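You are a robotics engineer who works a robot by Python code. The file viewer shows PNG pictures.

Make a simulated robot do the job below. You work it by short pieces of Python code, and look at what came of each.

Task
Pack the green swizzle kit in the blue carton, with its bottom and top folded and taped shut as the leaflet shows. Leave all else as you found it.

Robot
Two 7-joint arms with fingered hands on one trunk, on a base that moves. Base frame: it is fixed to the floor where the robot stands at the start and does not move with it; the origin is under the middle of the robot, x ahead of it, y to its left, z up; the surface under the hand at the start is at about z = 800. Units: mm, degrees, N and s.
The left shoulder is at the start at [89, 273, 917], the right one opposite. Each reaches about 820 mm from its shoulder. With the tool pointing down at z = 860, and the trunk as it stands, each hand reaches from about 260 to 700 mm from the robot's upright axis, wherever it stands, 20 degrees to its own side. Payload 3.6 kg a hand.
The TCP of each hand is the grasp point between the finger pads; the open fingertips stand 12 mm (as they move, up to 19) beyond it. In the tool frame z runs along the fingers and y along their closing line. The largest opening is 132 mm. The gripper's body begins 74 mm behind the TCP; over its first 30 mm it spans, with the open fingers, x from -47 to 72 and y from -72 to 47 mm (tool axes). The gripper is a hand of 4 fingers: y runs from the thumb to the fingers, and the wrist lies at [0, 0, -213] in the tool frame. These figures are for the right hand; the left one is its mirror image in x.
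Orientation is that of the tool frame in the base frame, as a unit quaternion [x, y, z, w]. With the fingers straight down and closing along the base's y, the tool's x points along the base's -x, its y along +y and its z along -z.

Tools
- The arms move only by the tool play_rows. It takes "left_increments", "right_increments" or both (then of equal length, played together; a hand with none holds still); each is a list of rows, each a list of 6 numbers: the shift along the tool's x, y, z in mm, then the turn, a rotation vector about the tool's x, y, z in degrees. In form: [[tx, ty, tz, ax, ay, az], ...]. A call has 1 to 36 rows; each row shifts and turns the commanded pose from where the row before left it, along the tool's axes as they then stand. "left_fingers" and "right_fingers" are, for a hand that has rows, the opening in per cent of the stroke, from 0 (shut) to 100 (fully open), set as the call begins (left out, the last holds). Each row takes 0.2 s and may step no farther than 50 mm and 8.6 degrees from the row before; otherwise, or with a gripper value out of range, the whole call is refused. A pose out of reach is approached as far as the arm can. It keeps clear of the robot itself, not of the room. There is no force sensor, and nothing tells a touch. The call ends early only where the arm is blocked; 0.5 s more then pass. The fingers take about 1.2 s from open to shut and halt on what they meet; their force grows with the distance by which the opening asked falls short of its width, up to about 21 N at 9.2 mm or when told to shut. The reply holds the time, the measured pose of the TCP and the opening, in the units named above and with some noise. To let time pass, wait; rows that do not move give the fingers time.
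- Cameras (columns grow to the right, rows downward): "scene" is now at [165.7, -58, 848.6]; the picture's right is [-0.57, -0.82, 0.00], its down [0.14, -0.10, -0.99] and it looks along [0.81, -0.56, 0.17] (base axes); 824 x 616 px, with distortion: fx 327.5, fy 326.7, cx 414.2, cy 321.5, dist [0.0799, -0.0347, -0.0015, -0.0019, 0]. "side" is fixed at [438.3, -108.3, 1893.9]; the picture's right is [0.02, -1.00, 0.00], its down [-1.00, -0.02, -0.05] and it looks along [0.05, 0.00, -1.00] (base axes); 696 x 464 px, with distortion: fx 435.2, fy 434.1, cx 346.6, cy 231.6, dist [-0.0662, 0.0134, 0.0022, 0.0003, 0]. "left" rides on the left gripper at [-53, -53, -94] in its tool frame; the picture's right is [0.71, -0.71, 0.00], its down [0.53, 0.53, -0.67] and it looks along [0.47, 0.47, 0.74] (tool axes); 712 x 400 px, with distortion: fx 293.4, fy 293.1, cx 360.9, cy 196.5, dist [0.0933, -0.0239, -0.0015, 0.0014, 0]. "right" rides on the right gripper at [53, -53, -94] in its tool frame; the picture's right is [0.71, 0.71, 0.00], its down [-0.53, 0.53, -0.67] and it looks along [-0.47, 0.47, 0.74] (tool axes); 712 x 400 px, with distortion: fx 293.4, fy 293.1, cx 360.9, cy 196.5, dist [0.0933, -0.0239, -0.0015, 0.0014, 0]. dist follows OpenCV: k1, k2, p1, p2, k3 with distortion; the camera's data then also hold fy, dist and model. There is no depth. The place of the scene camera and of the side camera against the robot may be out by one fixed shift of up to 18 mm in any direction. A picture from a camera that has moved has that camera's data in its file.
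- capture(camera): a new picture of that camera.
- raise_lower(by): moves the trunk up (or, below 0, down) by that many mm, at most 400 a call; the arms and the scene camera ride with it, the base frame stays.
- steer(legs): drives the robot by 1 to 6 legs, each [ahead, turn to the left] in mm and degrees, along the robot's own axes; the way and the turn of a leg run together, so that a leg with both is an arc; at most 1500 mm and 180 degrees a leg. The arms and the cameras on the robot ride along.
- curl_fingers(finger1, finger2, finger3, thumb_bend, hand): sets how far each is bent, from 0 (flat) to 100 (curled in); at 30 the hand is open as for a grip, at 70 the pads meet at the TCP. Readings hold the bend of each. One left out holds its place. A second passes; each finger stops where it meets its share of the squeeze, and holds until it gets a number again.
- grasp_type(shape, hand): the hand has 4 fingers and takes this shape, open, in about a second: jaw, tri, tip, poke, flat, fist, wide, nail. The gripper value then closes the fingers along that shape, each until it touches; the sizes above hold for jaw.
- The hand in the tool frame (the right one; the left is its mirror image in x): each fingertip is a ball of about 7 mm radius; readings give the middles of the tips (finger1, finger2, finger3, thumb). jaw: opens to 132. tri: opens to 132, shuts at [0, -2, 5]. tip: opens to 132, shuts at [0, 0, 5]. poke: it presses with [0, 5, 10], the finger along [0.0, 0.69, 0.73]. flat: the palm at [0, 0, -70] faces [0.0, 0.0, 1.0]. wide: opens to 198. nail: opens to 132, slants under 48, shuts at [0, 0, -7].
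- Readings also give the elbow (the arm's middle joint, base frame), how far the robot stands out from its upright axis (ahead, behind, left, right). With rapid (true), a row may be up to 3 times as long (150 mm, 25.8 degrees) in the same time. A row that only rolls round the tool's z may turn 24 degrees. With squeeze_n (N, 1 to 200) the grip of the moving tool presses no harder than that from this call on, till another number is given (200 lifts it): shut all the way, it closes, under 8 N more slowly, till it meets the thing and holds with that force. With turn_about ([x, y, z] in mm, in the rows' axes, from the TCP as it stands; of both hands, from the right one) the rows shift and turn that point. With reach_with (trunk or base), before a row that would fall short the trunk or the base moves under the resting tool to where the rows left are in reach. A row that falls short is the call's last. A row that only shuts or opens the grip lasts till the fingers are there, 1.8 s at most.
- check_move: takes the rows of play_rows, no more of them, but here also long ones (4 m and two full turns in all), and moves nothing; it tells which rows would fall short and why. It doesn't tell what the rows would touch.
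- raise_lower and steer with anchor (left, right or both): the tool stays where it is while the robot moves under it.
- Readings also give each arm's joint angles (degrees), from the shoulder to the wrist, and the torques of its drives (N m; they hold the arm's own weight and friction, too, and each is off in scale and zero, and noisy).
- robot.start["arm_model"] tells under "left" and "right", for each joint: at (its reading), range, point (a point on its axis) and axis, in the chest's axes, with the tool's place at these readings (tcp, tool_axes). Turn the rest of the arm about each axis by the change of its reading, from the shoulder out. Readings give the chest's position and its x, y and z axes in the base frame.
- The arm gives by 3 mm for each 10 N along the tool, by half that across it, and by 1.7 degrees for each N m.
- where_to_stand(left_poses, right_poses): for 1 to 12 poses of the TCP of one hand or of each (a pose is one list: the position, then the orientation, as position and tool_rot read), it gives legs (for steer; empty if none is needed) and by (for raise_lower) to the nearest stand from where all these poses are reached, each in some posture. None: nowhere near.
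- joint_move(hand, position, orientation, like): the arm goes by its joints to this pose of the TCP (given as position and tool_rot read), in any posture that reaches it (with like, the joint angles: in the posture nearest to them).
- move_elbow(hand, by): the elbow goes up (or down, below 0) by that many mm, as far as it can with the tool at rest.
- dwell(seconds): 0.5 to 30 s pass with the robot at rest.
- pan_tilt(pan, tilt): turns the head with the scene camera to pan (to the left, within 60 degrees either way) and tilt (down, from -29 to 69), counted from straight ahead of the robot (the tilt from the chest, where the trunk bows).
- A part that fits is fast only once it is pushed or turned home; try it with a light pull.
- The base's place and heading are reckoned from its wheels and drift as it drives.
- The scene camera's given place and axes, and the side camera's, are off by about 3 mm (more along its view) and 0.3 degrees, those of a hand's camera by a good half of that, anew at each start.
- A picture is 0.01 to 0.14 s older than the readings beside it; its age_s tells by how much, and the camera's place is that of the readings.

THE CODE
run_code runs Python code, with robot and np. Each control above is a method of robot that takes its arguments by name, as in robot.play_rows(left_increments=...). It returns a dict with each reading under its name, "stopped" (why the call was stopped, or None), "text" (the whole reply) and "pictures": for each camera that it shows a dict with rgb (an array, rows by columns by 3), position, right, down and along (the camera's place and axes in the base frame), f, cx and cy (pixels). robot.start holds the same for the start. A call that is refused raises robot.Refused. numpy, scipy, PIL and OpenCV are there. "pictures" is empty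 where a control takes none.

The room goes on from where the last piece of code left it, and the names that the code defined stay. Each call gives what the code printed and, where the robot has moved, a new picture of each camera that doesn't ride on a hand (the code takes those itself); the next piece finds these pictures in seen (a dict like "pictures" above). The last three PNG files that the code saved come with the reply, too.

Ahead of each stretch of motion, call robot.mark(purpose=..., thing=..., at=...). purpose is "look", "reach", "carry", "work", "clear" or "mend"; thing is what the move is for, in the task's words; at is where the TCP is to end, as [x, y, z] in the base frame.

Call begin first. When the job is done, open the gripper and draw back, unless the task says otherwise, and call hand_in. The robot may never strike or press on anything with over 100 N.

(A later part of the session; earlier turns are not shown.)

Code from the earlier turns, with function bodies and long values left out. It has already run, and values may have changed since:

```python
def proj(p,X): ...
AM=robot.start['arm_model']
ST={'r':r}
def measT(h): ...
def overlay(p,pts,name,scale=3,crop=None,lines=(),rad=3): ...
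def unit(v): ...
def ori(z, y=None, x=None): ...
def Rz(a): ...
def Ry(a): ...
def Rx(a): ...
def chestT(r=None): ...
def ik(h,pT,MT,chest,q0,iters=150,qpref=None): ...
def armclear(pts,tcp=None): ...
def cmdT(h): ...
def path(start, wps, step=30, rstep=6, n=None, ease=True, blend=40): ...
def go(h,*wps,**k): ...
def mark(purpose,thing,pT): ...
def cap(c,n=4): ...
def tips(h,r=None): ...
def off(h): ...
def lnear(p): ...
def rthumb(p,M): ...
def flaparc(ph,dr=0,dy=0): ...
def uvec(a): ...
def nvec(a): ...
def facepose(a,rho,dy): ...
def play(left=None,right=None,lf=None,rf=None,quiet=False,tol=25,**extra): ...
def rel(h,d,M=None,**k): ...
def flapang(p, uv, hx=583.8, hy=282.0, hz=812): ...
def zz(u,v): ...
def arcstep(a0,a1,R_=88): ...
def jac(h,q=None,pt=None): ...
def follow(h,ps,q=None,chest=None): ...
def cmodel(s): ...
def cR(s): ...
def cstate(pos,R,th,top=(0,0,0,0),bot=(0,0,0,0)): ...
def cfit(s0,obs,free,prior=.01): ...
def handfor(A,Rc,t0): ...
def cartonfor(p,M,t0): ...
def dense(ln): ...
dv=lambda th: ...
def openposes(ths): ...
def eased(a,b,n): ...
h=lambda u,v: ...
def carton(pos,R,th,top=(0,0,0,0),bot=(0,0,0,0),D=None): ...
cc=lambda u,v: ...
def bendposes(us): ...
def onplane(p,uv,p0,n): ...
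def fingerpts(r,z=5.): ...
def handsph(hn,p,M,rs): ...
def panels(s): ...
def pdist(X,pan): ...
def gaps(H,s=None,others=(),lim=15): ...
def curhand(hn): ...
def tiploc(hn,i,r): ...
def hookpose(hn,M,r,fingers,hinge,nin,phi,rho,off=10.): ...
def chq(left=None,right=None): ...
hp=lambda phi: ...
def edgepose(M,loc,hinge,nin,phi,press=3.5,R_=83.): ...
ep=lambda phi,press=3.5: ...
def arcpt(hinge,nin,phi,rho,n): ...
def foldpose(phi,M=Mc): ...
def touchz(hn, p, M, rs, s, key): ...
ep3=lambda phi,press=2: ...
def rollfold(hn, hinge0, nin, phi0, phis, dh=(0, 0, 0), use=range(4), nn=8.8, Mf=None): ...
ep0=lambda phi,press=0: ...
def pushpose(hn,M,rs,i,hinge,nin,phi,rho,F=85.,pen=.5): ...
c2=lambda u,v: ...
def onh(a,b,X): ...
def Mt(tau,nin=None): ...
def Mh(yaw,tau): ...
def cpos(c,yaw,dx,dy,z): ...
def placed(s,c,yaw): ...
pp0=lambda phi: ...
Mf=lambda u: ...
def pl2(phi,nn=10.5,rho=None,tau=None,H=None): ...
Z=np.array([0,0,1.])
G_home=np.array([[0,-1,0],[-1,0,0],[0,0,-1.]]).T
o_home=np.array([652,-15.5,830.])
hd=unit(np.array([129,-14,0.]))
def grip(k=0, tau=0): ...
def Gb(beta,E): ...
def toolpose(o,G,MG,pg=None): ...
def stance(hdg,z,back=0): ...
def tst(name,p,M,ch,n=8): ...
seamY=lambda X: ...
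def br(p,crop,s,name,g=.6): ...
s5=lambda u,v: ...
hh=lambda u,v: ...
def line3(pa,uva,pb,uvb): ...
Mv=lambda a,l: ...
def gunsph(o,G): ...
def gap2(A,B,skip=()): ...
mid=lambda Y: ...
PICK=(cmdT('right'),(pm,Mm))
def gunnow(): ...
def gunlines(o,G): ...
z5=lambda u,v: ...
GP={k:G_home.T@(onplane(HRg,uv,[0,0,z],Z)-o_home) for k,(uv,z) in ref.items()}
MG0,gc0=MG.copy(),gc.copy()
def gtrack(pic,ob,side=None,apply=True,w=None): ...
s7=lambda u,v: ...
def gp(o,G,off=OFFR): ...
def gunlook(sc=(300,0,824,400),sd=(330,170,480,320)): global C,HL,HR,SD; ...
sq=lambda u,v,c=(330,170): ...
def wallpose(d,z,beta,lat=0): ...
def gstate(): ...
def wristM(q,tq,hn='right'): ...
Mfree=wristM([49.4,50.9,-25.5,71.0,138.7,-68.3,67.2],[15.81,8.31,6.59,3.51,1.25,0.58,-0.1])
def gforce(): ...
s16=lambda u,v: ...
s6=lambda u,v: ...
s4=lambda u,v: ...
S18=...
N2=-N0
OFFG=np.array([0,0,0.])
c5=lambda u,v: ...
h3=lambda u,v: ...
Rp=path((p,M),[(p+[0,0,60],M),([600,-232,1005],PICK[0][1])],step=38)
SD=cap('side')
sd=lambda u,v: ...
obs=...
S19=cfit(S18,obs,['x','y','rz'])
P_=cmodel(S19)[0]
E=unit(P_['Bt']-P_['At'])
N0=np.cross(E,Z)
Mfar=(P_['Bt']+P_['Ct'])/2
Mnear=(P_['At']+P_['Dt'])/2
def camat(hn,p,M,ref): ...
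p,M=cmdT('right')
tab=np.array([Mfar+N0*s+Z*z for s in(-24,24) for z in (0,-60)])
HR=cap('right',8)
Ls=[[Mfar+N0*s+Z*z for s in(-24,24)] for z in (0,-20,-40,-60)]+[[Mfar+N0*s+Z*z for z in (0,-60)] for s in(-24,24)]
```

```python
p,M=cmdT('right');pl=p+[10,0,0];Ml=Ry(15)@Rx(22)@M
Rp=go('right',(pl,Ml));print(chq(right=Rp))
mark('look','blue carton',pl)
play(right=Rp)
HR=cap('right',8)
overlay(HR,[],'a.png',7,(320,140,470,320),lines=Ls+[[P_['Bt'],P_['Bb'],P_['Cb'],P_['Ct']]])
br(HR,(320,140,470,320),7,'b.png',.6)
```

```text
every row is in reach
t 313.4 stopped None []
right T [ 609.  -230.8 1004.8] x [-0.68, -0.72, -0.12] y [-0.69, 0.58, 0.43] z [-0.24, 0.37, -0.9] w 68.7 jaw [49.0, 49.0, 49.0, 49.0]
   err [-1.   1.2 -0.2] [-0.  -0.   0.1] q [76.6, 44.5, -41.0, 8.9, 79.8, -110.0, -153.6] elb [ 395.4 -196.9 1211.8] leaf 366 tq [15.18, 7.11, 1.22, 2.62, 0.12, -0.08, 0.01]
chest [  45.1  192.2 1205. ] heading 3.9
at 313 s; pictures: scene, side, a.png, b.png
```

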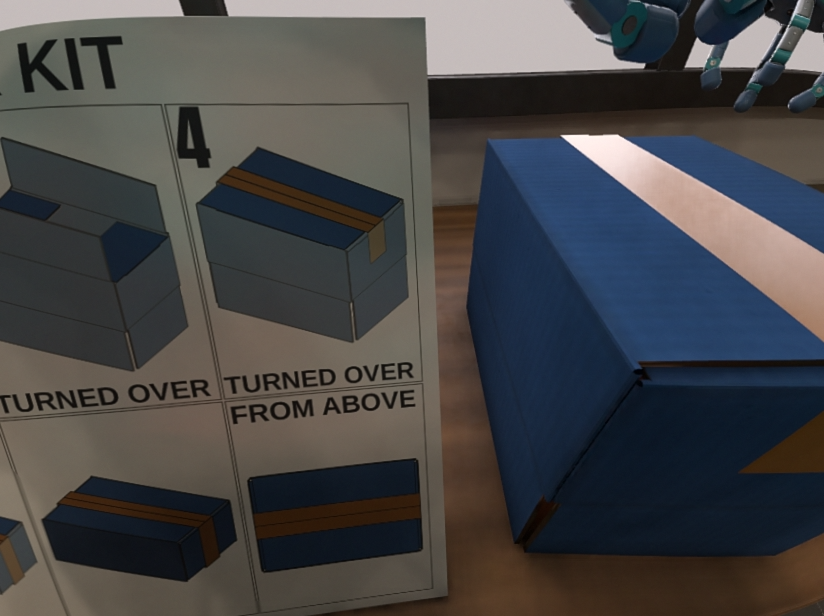

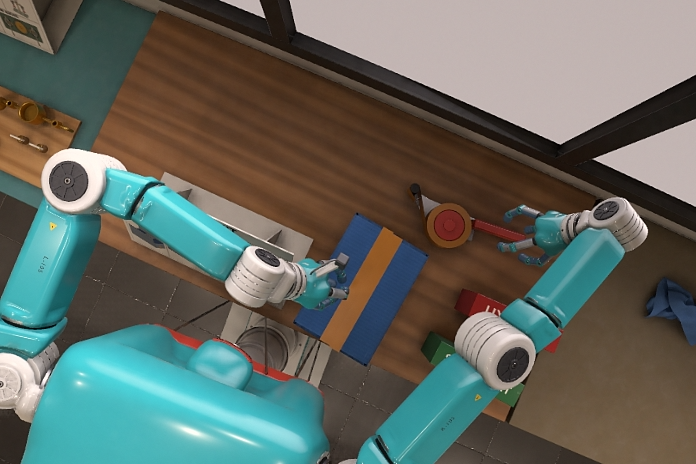

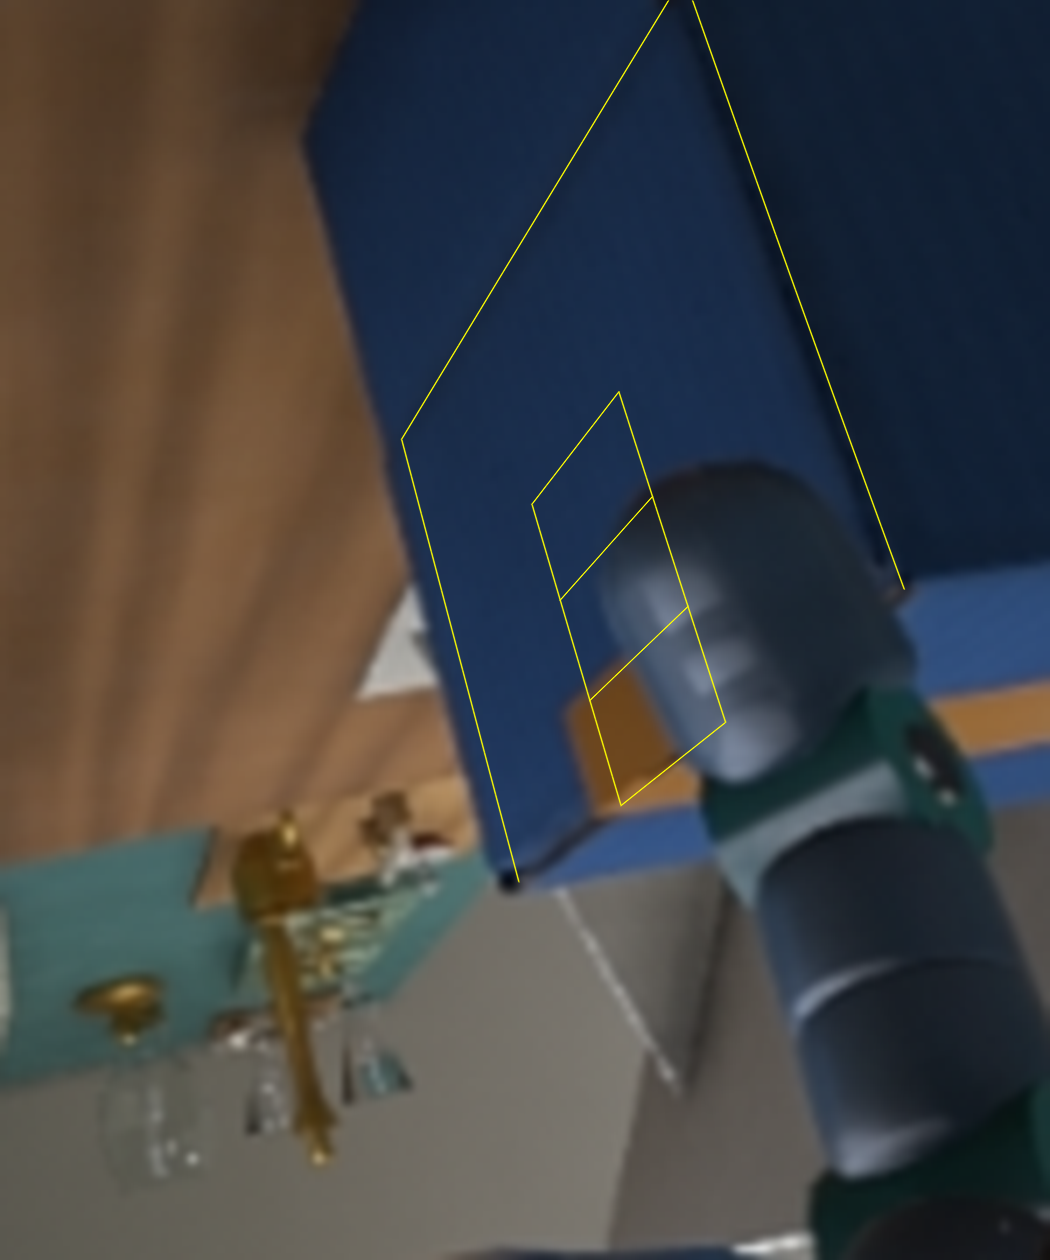

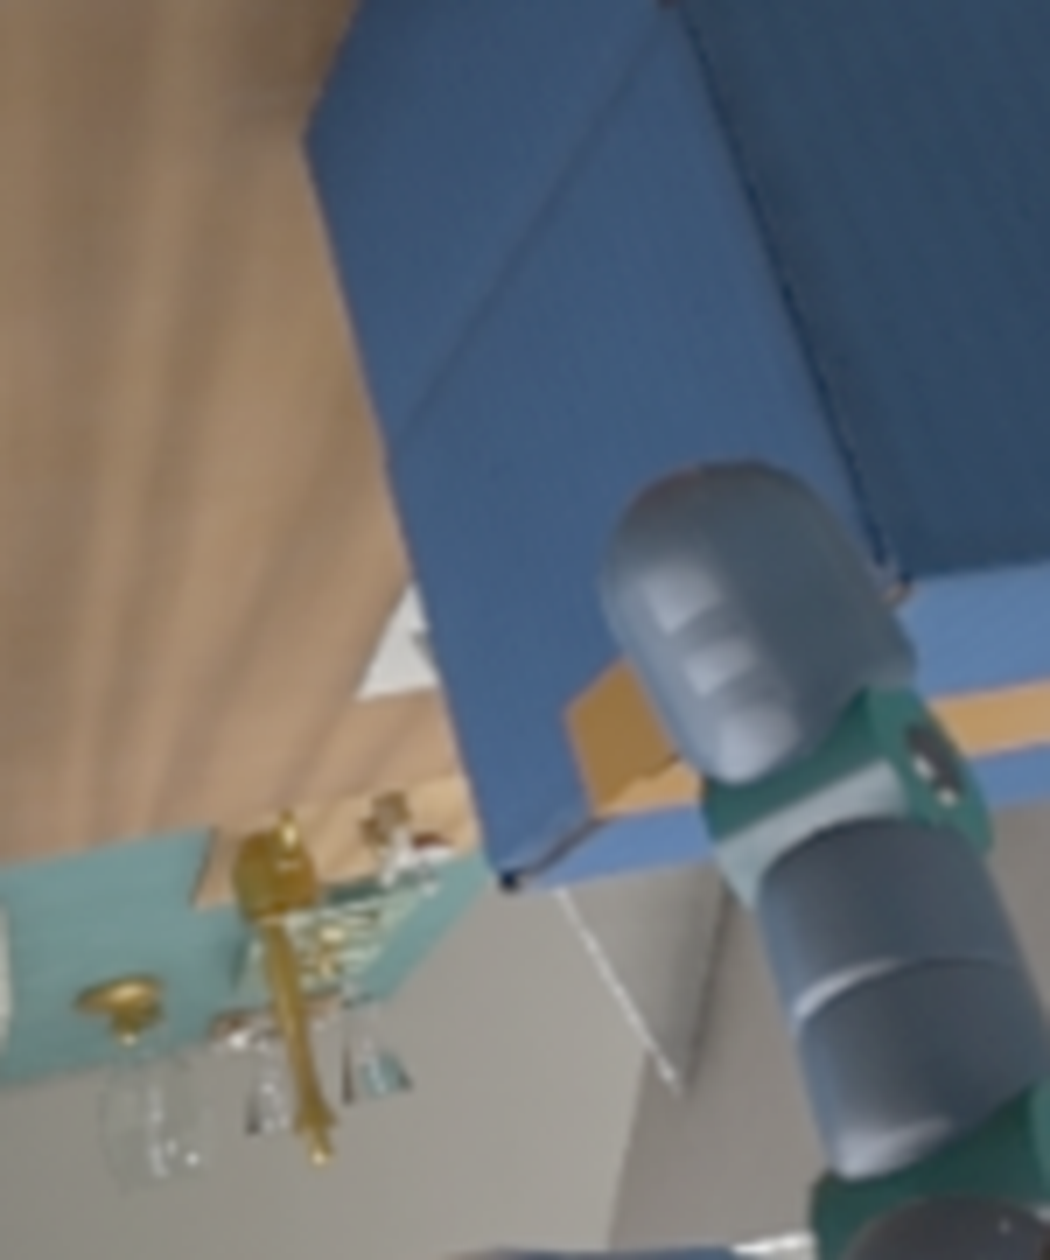

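```python
print(GP, hd)
HL=cap('left');SD=cap('side')
obs=[(SD,'Ct',sd(461,253)),(SD,'Bt',sd(892,513)),(SD,'Dt',sd(79,917)),(SD,'At',sd(516,1179))]
for k,uv in (('Ct',(503,893)),('Bt',(915,585))): obs.append((HR,k,np.array([320+uv[0]/7,140+uv[1]/7])))
S19=cfit(S19,obs,['x','y','rz','rx','z'])
P_=cmodel(S19)[0];E=unit((P_['Bt']-P_['At'])*[1,1,0]);N0=np.cross(E,Z);Mfar=(P_['Bt']+P_['Ct'])/2;Mnear=(P_['At']+P_['Dt'])/2;print(E.round(3),N0.round(3),Mfar,Mnear)
tab=np.array([Mfar+N0*s+Z*z for s in(-24,24) for z in (0,-60)])
def lhold(lean,fw,roll):
    z=unit(-Z*np.cos(np.radians(lean))+np.sin(np.radians(lean))*(-N2)-np.tan(np.radians(fw))*E*np.cos(np.radians(lean)))
    M=ori(z,x=-E);return M@Rz(roll)
N2=-N0 if N0[1]<0 else N0
print(N2)
for lean,fw,roll in ((35,10,0),(35,10,-25),(35,10,-45),(35,10,25),(30,15,-45),(30,15,-20),(30,0,-45)):
    M=lhold(lean,fw,roll);p=Mfar-32*E+52*N2+10*Z;c=camat('left',p,M,HL)
    q,e,pts=ik('left',p,M,chestT(),np.array(ST['r']['left_joint angles']))
    print(lean,fw,roll,((c['position']-Mfar)@np.c_[E,N2,Z]).round(0),proj(c,tab).round(0).tolist(),q.round(0),round(e,1),round(armclear(pts,p)))
```

```text
{'plate': array([184.6,  56.1,  27. ]), 'hl': array([168.5,   8.4, -16. ]), 'hr': array([170.2,  24.4, -16. ]), 'roller': array([  5.3, -12.3,  25. ]), 'apex': array([163.6,  39.7, -24. ])} [ 1.  -0.1  0. ]
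{'x': 245.3, 'y': -55.8, 'rz': -0.3, 'rx': 0.7, 'z': 989.6}
res [('Ct', [1.1, 1.9]), ('Bt', [0.2, -0.2]), ('Dt', [0.1, -0.0]), ('At', [-1.1, -1.6]), ('Ct', [2.2, -0.2]), ('Bt', [-0.5, 0.2])]
axes [[0.993, -0.117, -0.0], [0.117, 0.993, -0.001], [0.0, 0.001, 1.0]]
[ 1.  -0.1 -0. ] [-0.1 -1.   0. ] [513.5  -2.  989.5] [254.8  28.6 989.5]
[ 0.1  1.  -0. ]
35 10 0 [ 36.  57. 111.] [[329.0, 72.0], [284.0, 76.0], [397.0, -46.0], [330.0, -4.0]] [ 86.   5. -69.  55. -71.  67. -44.] 0.0 111
35 10 -25 [53. 79. 93.] [[374.0, 66.0], [301.0, 43.0], [465.0, -7.0], [372.0, -10.0]] [ 86.   6. -70.  56. -70.  66. -19.] 0.2 113
35 10 -45 [ 58. 100.  78.] [[408.0, 77.0], [326.0, 23.0], [495.0, 41.0], [404.0, 1.0]] [ 86.   6. -70.  56. -70.  66.   1.] 0.2 113
35 10 25 [  8.  45. 125.] [[294.0, 95.0], [284.0, 110.0], [315.0, -42.0], [298.0, 22.0]] [ 85.   5. -69.  55. -72.  67. -69.] 0.0 110
30 15 -45 [64. 90. 75.] [[416.0, 78.0], [339.0, 9.0], [515.0, 39.0], [425.0, -15.0]] [ 90.  -1. -71.  42. -66.  75.  -4.] 0.0 123
30 15 -20 [57. 63. 92.] [[369.0, 65.0], [300.0, 32.0], [471.0, -30.0], [374.0, -36.0]] [ 90.  -1. -70.  42. -66.  76. -29.] 0.0 122
30 0 -45 [ 45. 100.  92.] [[412.0, 82.0], [342.0, 43.0], [499.0, 59.0], [416.0, 30.0]] [ 88.   8. -73.  65. -79.  61.  14.] 0.0 115
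at 313 s; pictures: none, as the robot has not moved
```

```python
ML=lhold(35,0,-45);pL=Mfar-28*E+56*N2;pL[2]=1006.3
Lp=go('left',(pL+[-15,0,45],ML),(pL+[0,0,14],ML),step=26)+path((pL+[0,0,14],ML),[(pL+[0,0,-12],ML)],n=4,ease=False)
pk,Mk=PICK[0]
Rp=go('right',(pk+[-3,-2,95],Mk),(pk+[0,0,20],Mk),step=30)+path((pk+[0,0,20],Mk),[(pk,Mk)],n=3,ease=False)
print(len(Lp),len(Rp),chq(left=Lp,right=Rp))
print([round(f[3]) for f in follow('left',Lp)])
mark('mend','tape gun',pk)
play(left=Lp,right=Rp)
HL=cap('left');HR=cap('right');SD=cap('side')
br(HL,(200,0,560,200),4,'a.png',.6);br(HR,(290,150,490,350),5,'b.png',.6)
overlay(SD,np.r_[tips('right'),tips('left')],'c.png',5,(300,150,570,350),lines=gunlines(o_home,G_home)+[[P_[k] for k in('At','Bt','Ct','Dt','At')]])
```

```text
14 12 every row is in reach
[89, 85, 84, 86, 90, 97, 104, 112, 117, 118, 116, 115, 114, 110]
t 316.7 stopped None []
left T [ 490.2   56.7 1001.1] x [-0.77, -0.49, 0.4] y [-0.63, 0.65, -0.41] z [-0.06, -0.57, -0.82] w 12.3 jaw [69.0, 70.0, 65.0, 66.0]
   err [-2.1 -0.3  6.8] [-0.4 -0.3  0.1] q [85.2, 10.4, -71.1, 67.7, -79.4, 58.6, 11.7] elb [ 375.8  437.3 1183.7] leaf 111 tq [9.3, 1.37, -0.88, -0.47, -0.45, 0.9, -0.01]
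right T [ 640.3 -227.7  829.7] x [-0.63, -0.78, 0.0] y [-0.78, 0.63, -0.0] z [0.0, -0.0, -1.0] w 68.7 jaw [49.0, 49.0, 49.0, 49.0]
   err [0.2 0.3 0.2] [-0.2 -0.1 -0.2] q [55.4, 43.8, -46.5, 39.6, 68.6, -79.8, -135.9] elb [ 356.4 -228.1 1105. ] leaf 369 tq [14.22, 7.86, 3.35, 1.9, -0.06, 0.05, -0.05]
chest [  43.5  194.1 1204.2] heading 3.9
at 317 s; pictures: scene, side, a.png, b.png, c.png
```

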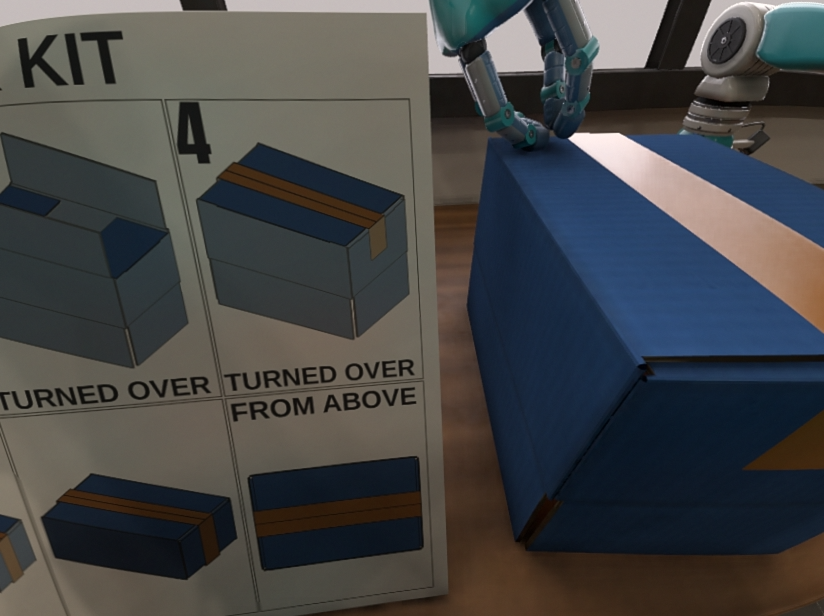

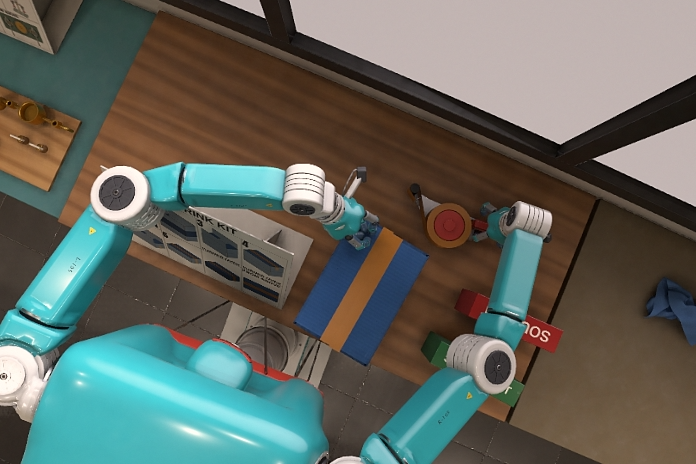

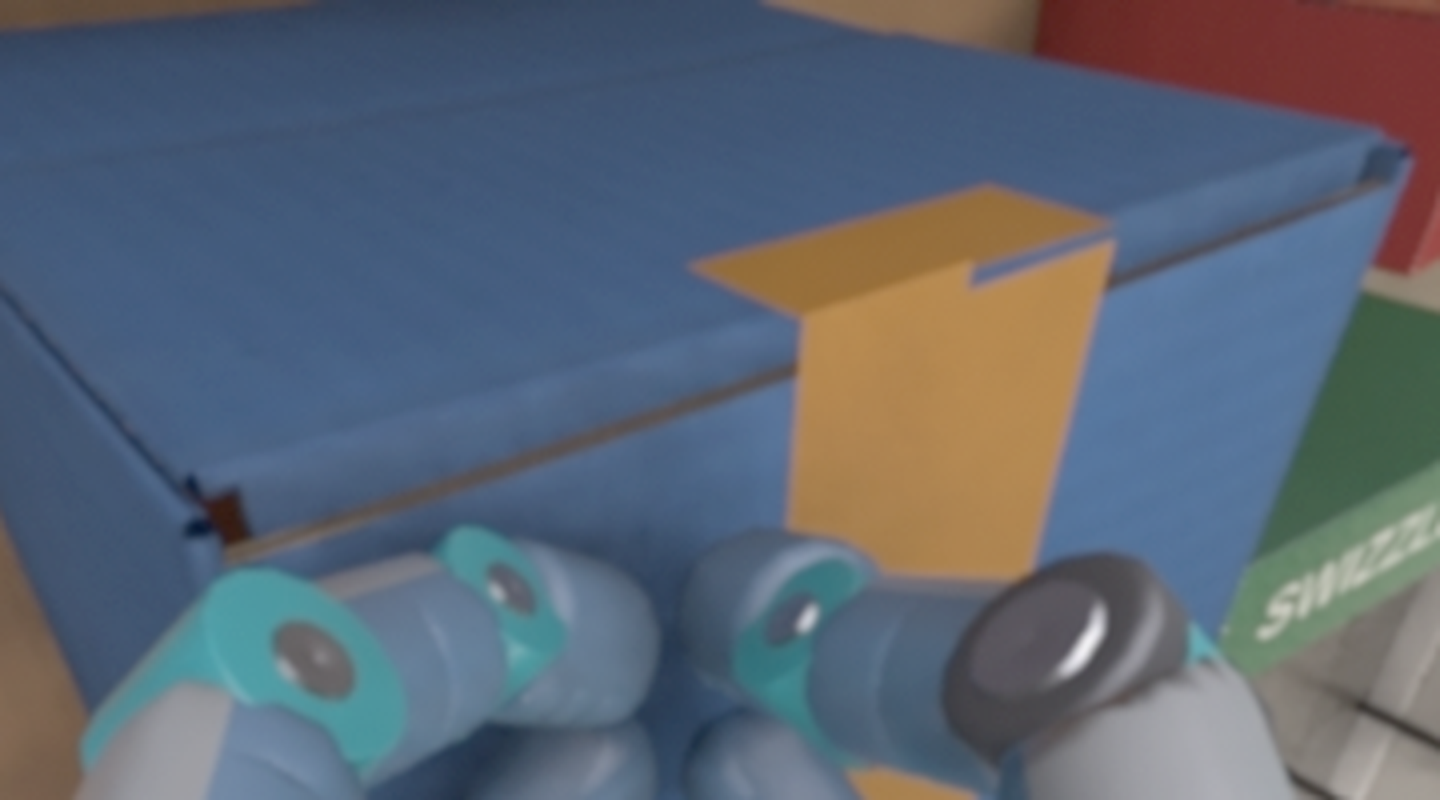

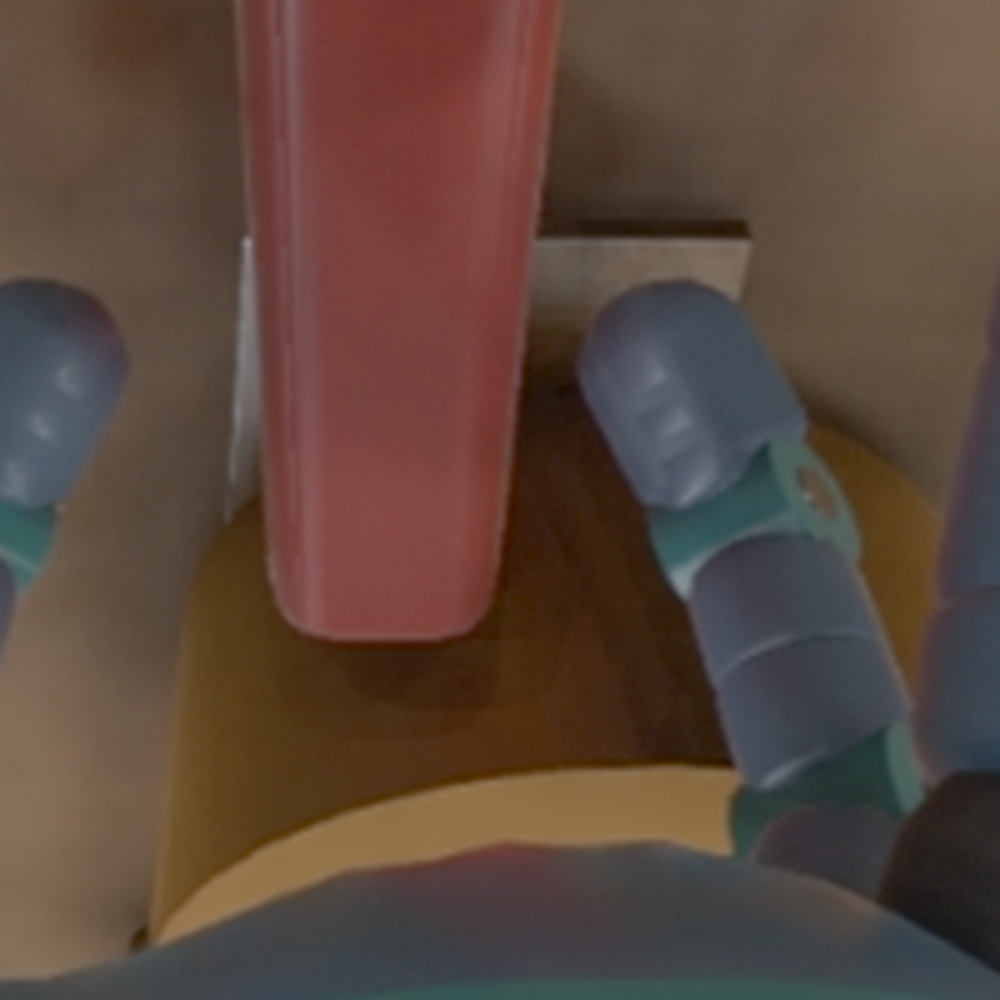

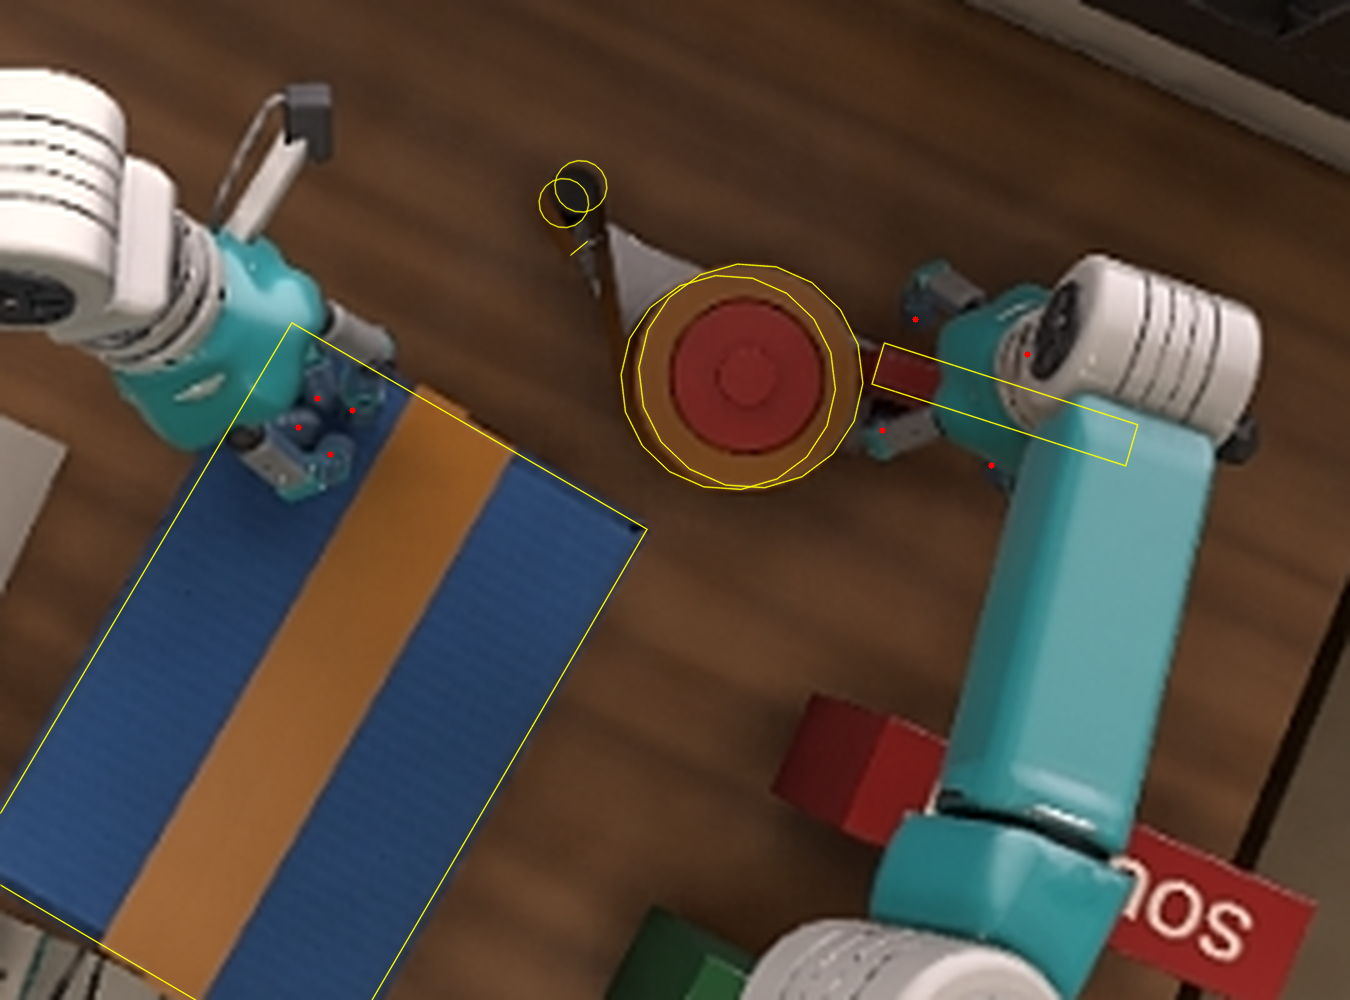

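```python
MG=MG0.copy();gc=gc0.copy()
print('home beta/tau check',(G_home.T@Rx(-90)@Gb(-90,np.array([1.,0,0]))).round(2))
def Gs(beta,tau,yaw=-6.7): return Rz(yaw)@Rx(tau-90)@Gb(beta,np.array([1.,0,0]))
def swing_out(oend,bend):
    pk,Mk=cmdT('right')
    W=[(pk+[0,0,60],Mk),(np.array([636,-235,1000.]),Gs(-85,0,0)@MG0),(np.array([590,-240,1080.]),Gs(-45,15,-2)@MG0),(np.array([560,-205,1130.]),Gs(10,42,-4)@MG0),(np.array([590,-130,1150.]),Gs(60,68)@MG0),(np.array([660,-60,1125.]),Gs(100,85)@MG0),gp(oend,Gb(bend,E),OFFG)]
    return path((pk,Mk),W,step=38,rstep=7.6)
oend=Mfar+38*E+Z*(-55)
Rp=swing_out(oend,128)
HLs=curhand('left');fo=follow('right',Rp)
for i,(p,M) in enumerate(Rp):
    G=M@MG.T;o=p-G@gc;gs=gunsph(o,G)
    print(i,p.round(0),o.round(0),round(gs[0][:,0].max()),gaps(gs,S19,[HLs],30),fo[i][0].round(0),round(fo[i][1],1))
print(chq(right=Rp))
```

```text
home beta/tau check [[ 1. -0. -0.]
 [ 0.  1.  0.]
 [ 0. -0.  1.]]
0 [ 640. -228.  844.] [654. -15. 844.] 654 {} [  56.   45.  -46.   41.   69.  -81. -136.] 0.2
1 [ 640. -228.  876.] [654. -15. 876.] 654 {} [  57.   48.  -46.   46.   70.  -85. -133.] 0.0
2 [ 639. -230.  913.] [657. -16. 913.] 657 {} [  58.   51.  -45.   51.   71.  -89. -130.] 0.0
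3 [ 638. -232.  950.] [662. -19. 950.] 662 {} [  60.   53.  -44.   54.   72.  -93. -128.] 0.0
4 [ 636. -234.  983.] [668. -23. 985.] 668 {} [  62.   55.  -42.   55.   73.  -97. -125.] 0.0
5 [ 631. -235. 1007.] [ 681.  -27. 1014.] 681 {} [  63.   57.  -41.   56.   75. -100. -120.] 0.0
6 [ 623. -236. 1022.] [ 697.  -36. 1036.] 697 {} [  63.   58.  -39.   57.   77. -102. -113.] 0.0
7 [ 616. -237. 1035.] [ 713.  -48. 1056.] 714 {} [  63.   60.  -37.   59.   79. -104. -106.] 0.0
8 [ 608. -238. 1048.] [ 728.  -63. 1076.] 728 {} [  62.   62.  -34.   60.   82. -105.  -99.] 0.0
9 [ 601. -239. 1062.] [ 741.  -81. 1094.] 741 {} [  61.   63.  -32.   62.   84. -106.  -91.] 0.0
10 [ 593. -239. 1074.] [ 752. -100. 1110.] 752 {} [  60.   65.  -30.   63.   87. -107.  -84.] 0.0
11 [ 588. -237. 1083.] [ 763. -119. 1119.] 763 {} [  59.   65.  -28.   63.   89. -108.  -77.] 0.0
12 [ 584. -233. 1090.] [ 772. -136. 1122.] 772 {} [  59.   65.  -27.   62.   92. -109.  -70.] 0.0
13 [ 581. -229. 1096.] [ 779. -154. 1123.] 780 {} [  59.   65.  -25.   62.   94. -110.  -63.] 0.0
14 [ 577. -225. 1102.] [ 783. -172. 1122.] 784 {} [  58.   66.  -24.   61.   97. -110.  -56.] 0.0
15 [ 574. -221. 1107.] [ 785. -191. 1119.] 786 {} [  57.   66.  -22.   62.  100. -110.  -49.] 0.0
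16 [ 570. -217. 1113.] [ 784. -210. 1115.] 784 {} [  55.   67.  -20.   63.  103. -109.  -41.] 0.0
17 [ 566. -212. 1119.] [ 780. -228. 1109.] 780 {} [  53.   67.  -18.   64.  106. -108.  -33.] 0.0
18 [ 563. -208. 1125.] [ 773. -244. 1103.] 773 {} [  51.   68.  -16.   66.  109. -106.  -26.] 0.0
19 [ 562. -202. 1130.] [ 766. -255. 1091.] 766 {} [  50.   68.  -15.   67.  111. -104.  -18.] 0.0
20 [ 565. -193. 1133.] [ 759. -260. 1075.] 760 {} [  50.   67.  -15.   66.  113. -103.  -12.] 0.0
21 [ 568. -184. 1136.] [ 752. -259. 1056.] 753 {} [  50.   66.  -15.   65.  116. -103.   -5.] 0.0
22 [ 572. -174. 1138.] [ 743. -256. 1038.] 745 {} [  50.   65.  -15.   64.  118. -102.    1.] 0.0
23 [ 576. -164. 1141.] [ 731. -251. 1021.] 736 {} [  50.   64.  -14.   64.  120. -100.    8.] 0.0
24 [ 580. -155. 1143.] [ 717. -244. 1005.] 728 {} [ 49.  63. -14.  65. 122. -97.  15.] 0.0
25 [ 584. -145. 1146.] [ 702. -234.  991.] 726 {} [ 47.  63. -14.  66. 124. -94.  22.] 0.0
26 [ 589. -135. 1148.] [ 686. -221.  978.] 723 {} [ 46.  62. -13.  67. 126. -91.  28.] 0.0
27 [ 596. -124. 1147.] [ 672. -203.  964.] 723 {} [ 46.  60. -14.  66. 128. -89.  34.] 0.0
28 [ 607. -113. 1144.] [ 660. -182.  949.] 725 {} [ 48.  58. -15.  63. 129. -88.  39.] 0.0
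29 [ 619. -101. 1140.] [ 648. -159.  936.] 726 {} [ 50.  55. -17.  59. 130. -88.  43.] 0.0
30 [ 631.  -89. 1135.] [ 636. -135.  926.] 728 {} [ 51.  53. -18.  56. 131. -87.  48.] 0.0
31 [ 643.  -77. 1131.] [ 624. -110.  920.] 728 {} [ 52.  50. -19.  52. 133. -86.  52.] 0.0
32 [ 655.  -65. 1126.] [611. -85. 918.] 728 {} [ 54.  48. -19.  48. 134. -85.  57.] 0.0
33 [ 665.  -54. 1120.] [597. -63. 917.] 725 {} [ 55.  45. -20.  44. 135. -85.  61.] 0.0
34 [ 673.  -44. 1112.] [581. -45. 919.] 721 {} [ 57.  43. -22.  39. 136. -86.  65.] 0.0
35 [ 682.  -34. 1104.] [567. -28. 924.] 716 {} [ 59.  40. -23.  33. 136. -87.  69.] 0.1
36 [ 689.  -26. 1097.] [556. -13. 931.] 730 {'W1': (29.3, 'roller')} [ 62.  37. -24.  26. 137. -89.  72.] 0.1
37 [ 693.  -22. 1094.] [551.  -6. 934.] 737 {'W1': (23.9, 'roller')} [ 64.  36. -24.  21. 137. -90.  73.] 0.1
every row is in reach
at 317 s; pictures: scene, side
```

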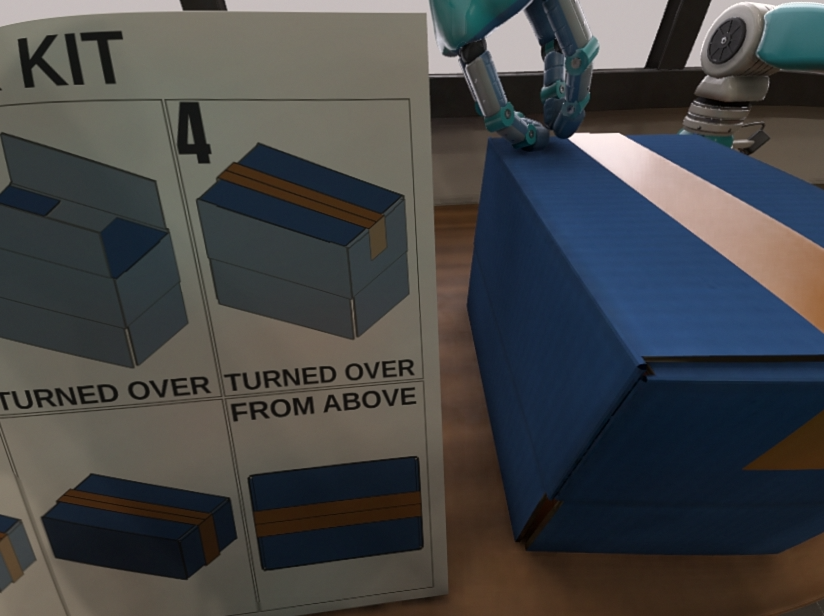

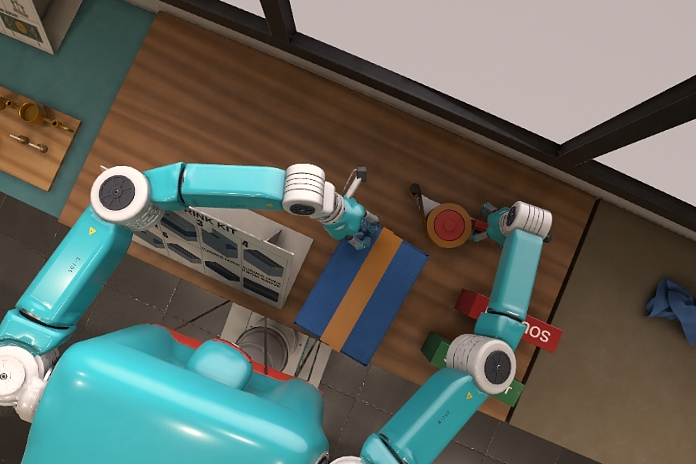

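```python
def swing_out(oend,bend):
    pk,Mk=cmdT('right')
    W=[(pk+[0,0,60],Mk),(np.array([636,-235,990.]),Gs(-85,0,0)@MG0),(np.array([590,-240,1075.]),Gs(-45,17,-2)@MG0),(np.array([560,-205,1125.]),Gs(10,44,-4)@MG0),(np.array([590,-130,1145.]),Gs(60,69)@MG0),(np.array([655,-60,1122.]),Gs(100,85)@MG0),gp(oend,Gb(bend,E),OFFG)]
    return path((pk,Mk),W,step=38,rstep=7.6,n=36)
oend=Mfar+32*E+Z*(-55)
Rp=swing_out(oend,128);print(chq(right=Rp))
mark('mend','tape gun',Rp[-1][0])
play(right=[cmdT('right')],rf=0)
play(right=Rp)
def gl2():
    global HL,HR,SD
    HL=cap('left');HR=cap('right');SD=cap('side');gl=gunlines(*gunnow())
    overlay(HL,[],'a.png',3,(200,0,640,220),lines=gl);br(HR,(290,150,490,350),5,'b.png',.6)
    overlay(SD,tips('right'),'c.png',6,(330,160,540,320),lines=gl+[[P_[k] for k in('At','Bt','Ct','Dt','At')]])
gl2();gstate()
```

```text
every row is in reach
t 319.5 stopped None []
right T [ 640.6 -227.7  829.4] x [-0.63, -0.78, 0.0] y [-0.78, 0.63, -0.0] z [0.0, -0.0, -1.0] w 30.9 jaw [60.0, 60.0, 63.0, 62.0]
   err [ 0.5  0.3 -0.1] [-0.3 -0.   0. ] q [55.6, 43.5, -46.6, 39.0, 68.5, -79.7, -136.2] elb [ 357.8 -225.8 1105. ] leaf 368 tq [16.0, 8.25, 3.65, 1.85, -0.1, 0.28, -0.01]
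chest [  43.3  194.  1204.1] heading 3.9
t 327.2 stopped None []
right T [ 686.6  -20.9 1095.7] x [0.97, -0.11, 0.23] y [0.23, -0.03, -0.97] z [0.11, 0.99, -0.01] w 30.0 jaw [61.0, 60.0, 63.0, 62.0]
   err [-0.   0.4  1.4] [-0.1 -0.3  0.1] q [60.0, 38.4, -26.1, 30.8, 139.7, -85.9, 75.2] elb [ 373.  -196.3 1124. ] leaf 351 tq [17.48, 8.38, 4.1, 4.39, 1.51, 0.12, 0.04]
chest [  43.9  194.3 1206.3] heading 3.9
roller far 32.7 near 293.1 lat 0.0 z 935.2 beta 127.7 tq [17.48, 8.38, 4.1, 4.39, 1.51, 0.12, 0.04]
at 327 s; pictures: scene, side, a.png, b.png, c.png
```

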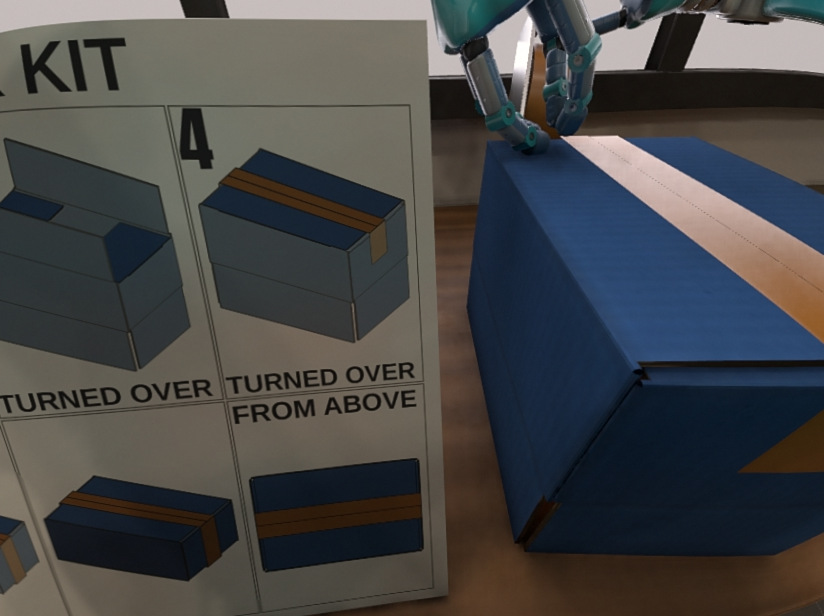

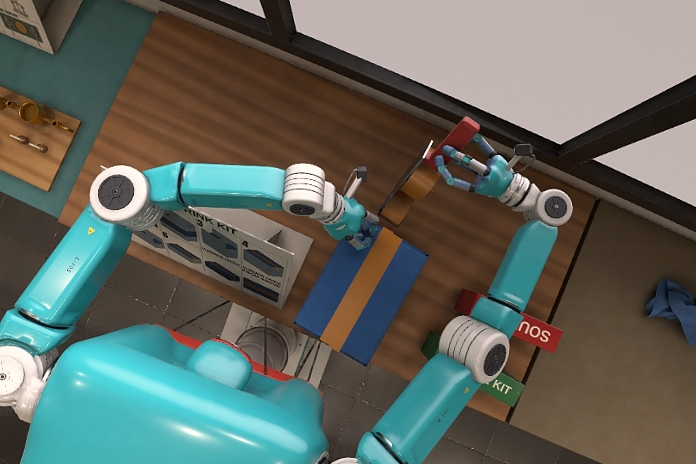

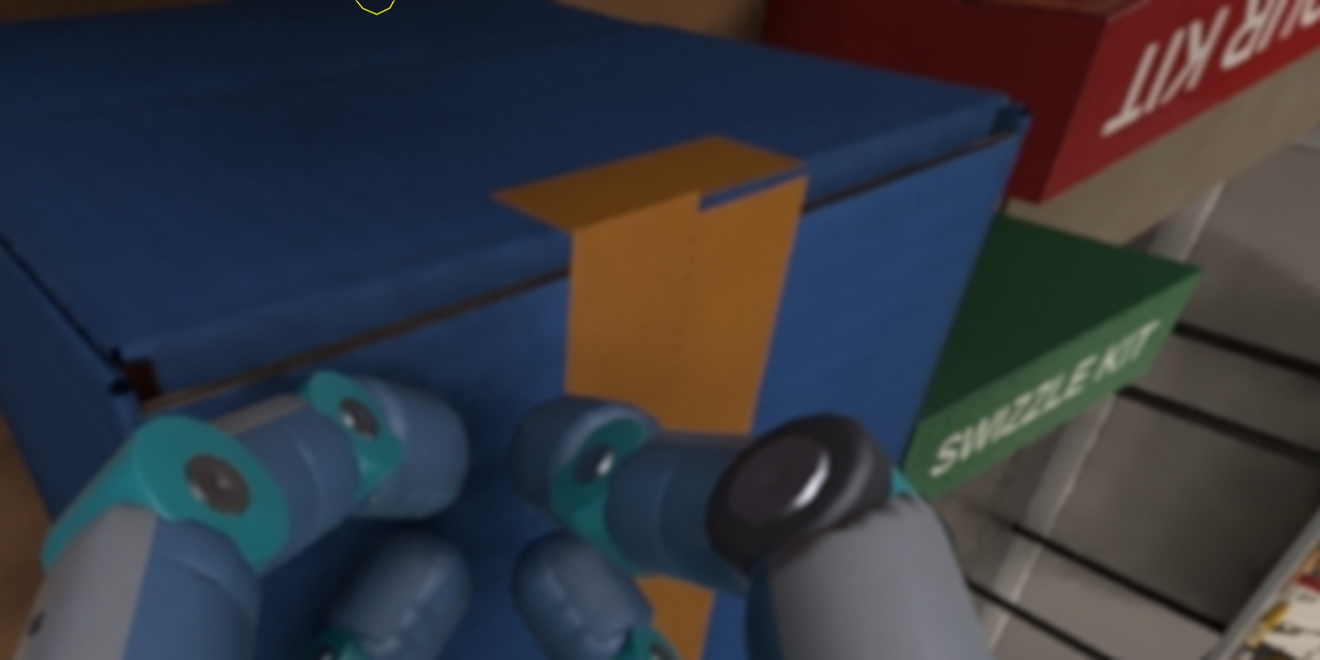

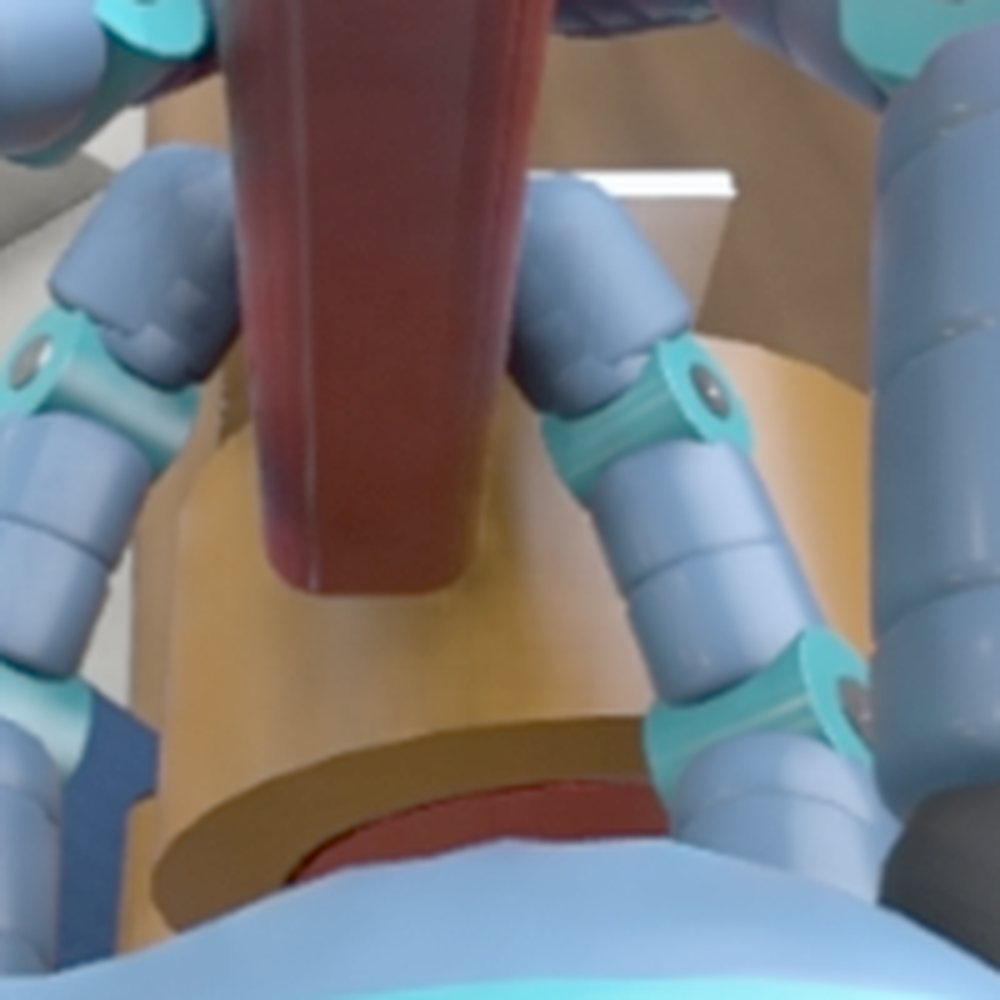

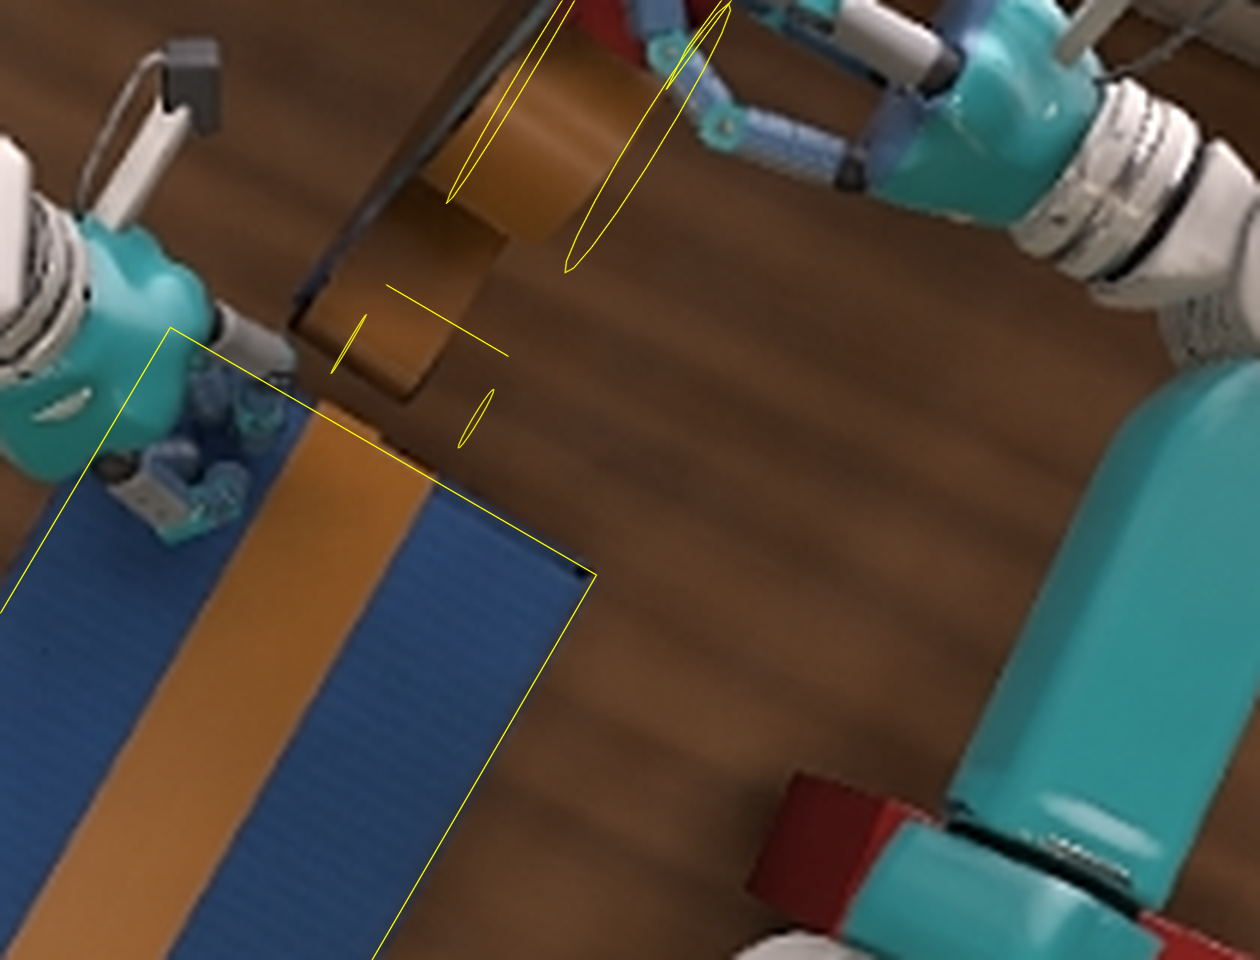

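```python
o,G=gtrack(HR,{'plate':z5(734,194),'hl':z5(303,595),'hr':z5(440,592),'roller':z5(128,803),'apex':z5(620,716)})
gstate();print(np.c_[E,N2,Z].T@G)
gl=gunlines(*gunnow())
overlay(SD,tips('right'),'c.png',9,(350,160,470,280),lines=gl+[[P_[k] for k in('At','Bt','Ct','Dt','At')]])
r=ST['r'];Mfree_old=Mfree.copy();print(Mfree,wristM(r['right_joint angles'],r['right_joint torques']));gforce()
```

```text
in hand rot [ 1.1  5.9 -0.2] shift [-2.7  1.8  3. ] res [ 0.2  0.1 -3.   0.2  2.7  0.6  0.  -0.1 -0.3 -1. ]
roller far 33.5 near 294.0 lat -24.6 z 932.2 beta 127.6 tq [17.48, 8.38, 4.1, 4.39, 1.51, 0.12, 0.04]
[[ 0.6  0.8  0. ]
 [-0.1  0.   1. ]
 [ 0.8 -0.6  0.1]]
[ 1.5 -0.2 -0.1] [ 1.5 -0.1 -0.2]
force on gun: along -0.2 up 0.1 rest [ 0. -0.  0.]
at 327 s; pictures: c.png
```

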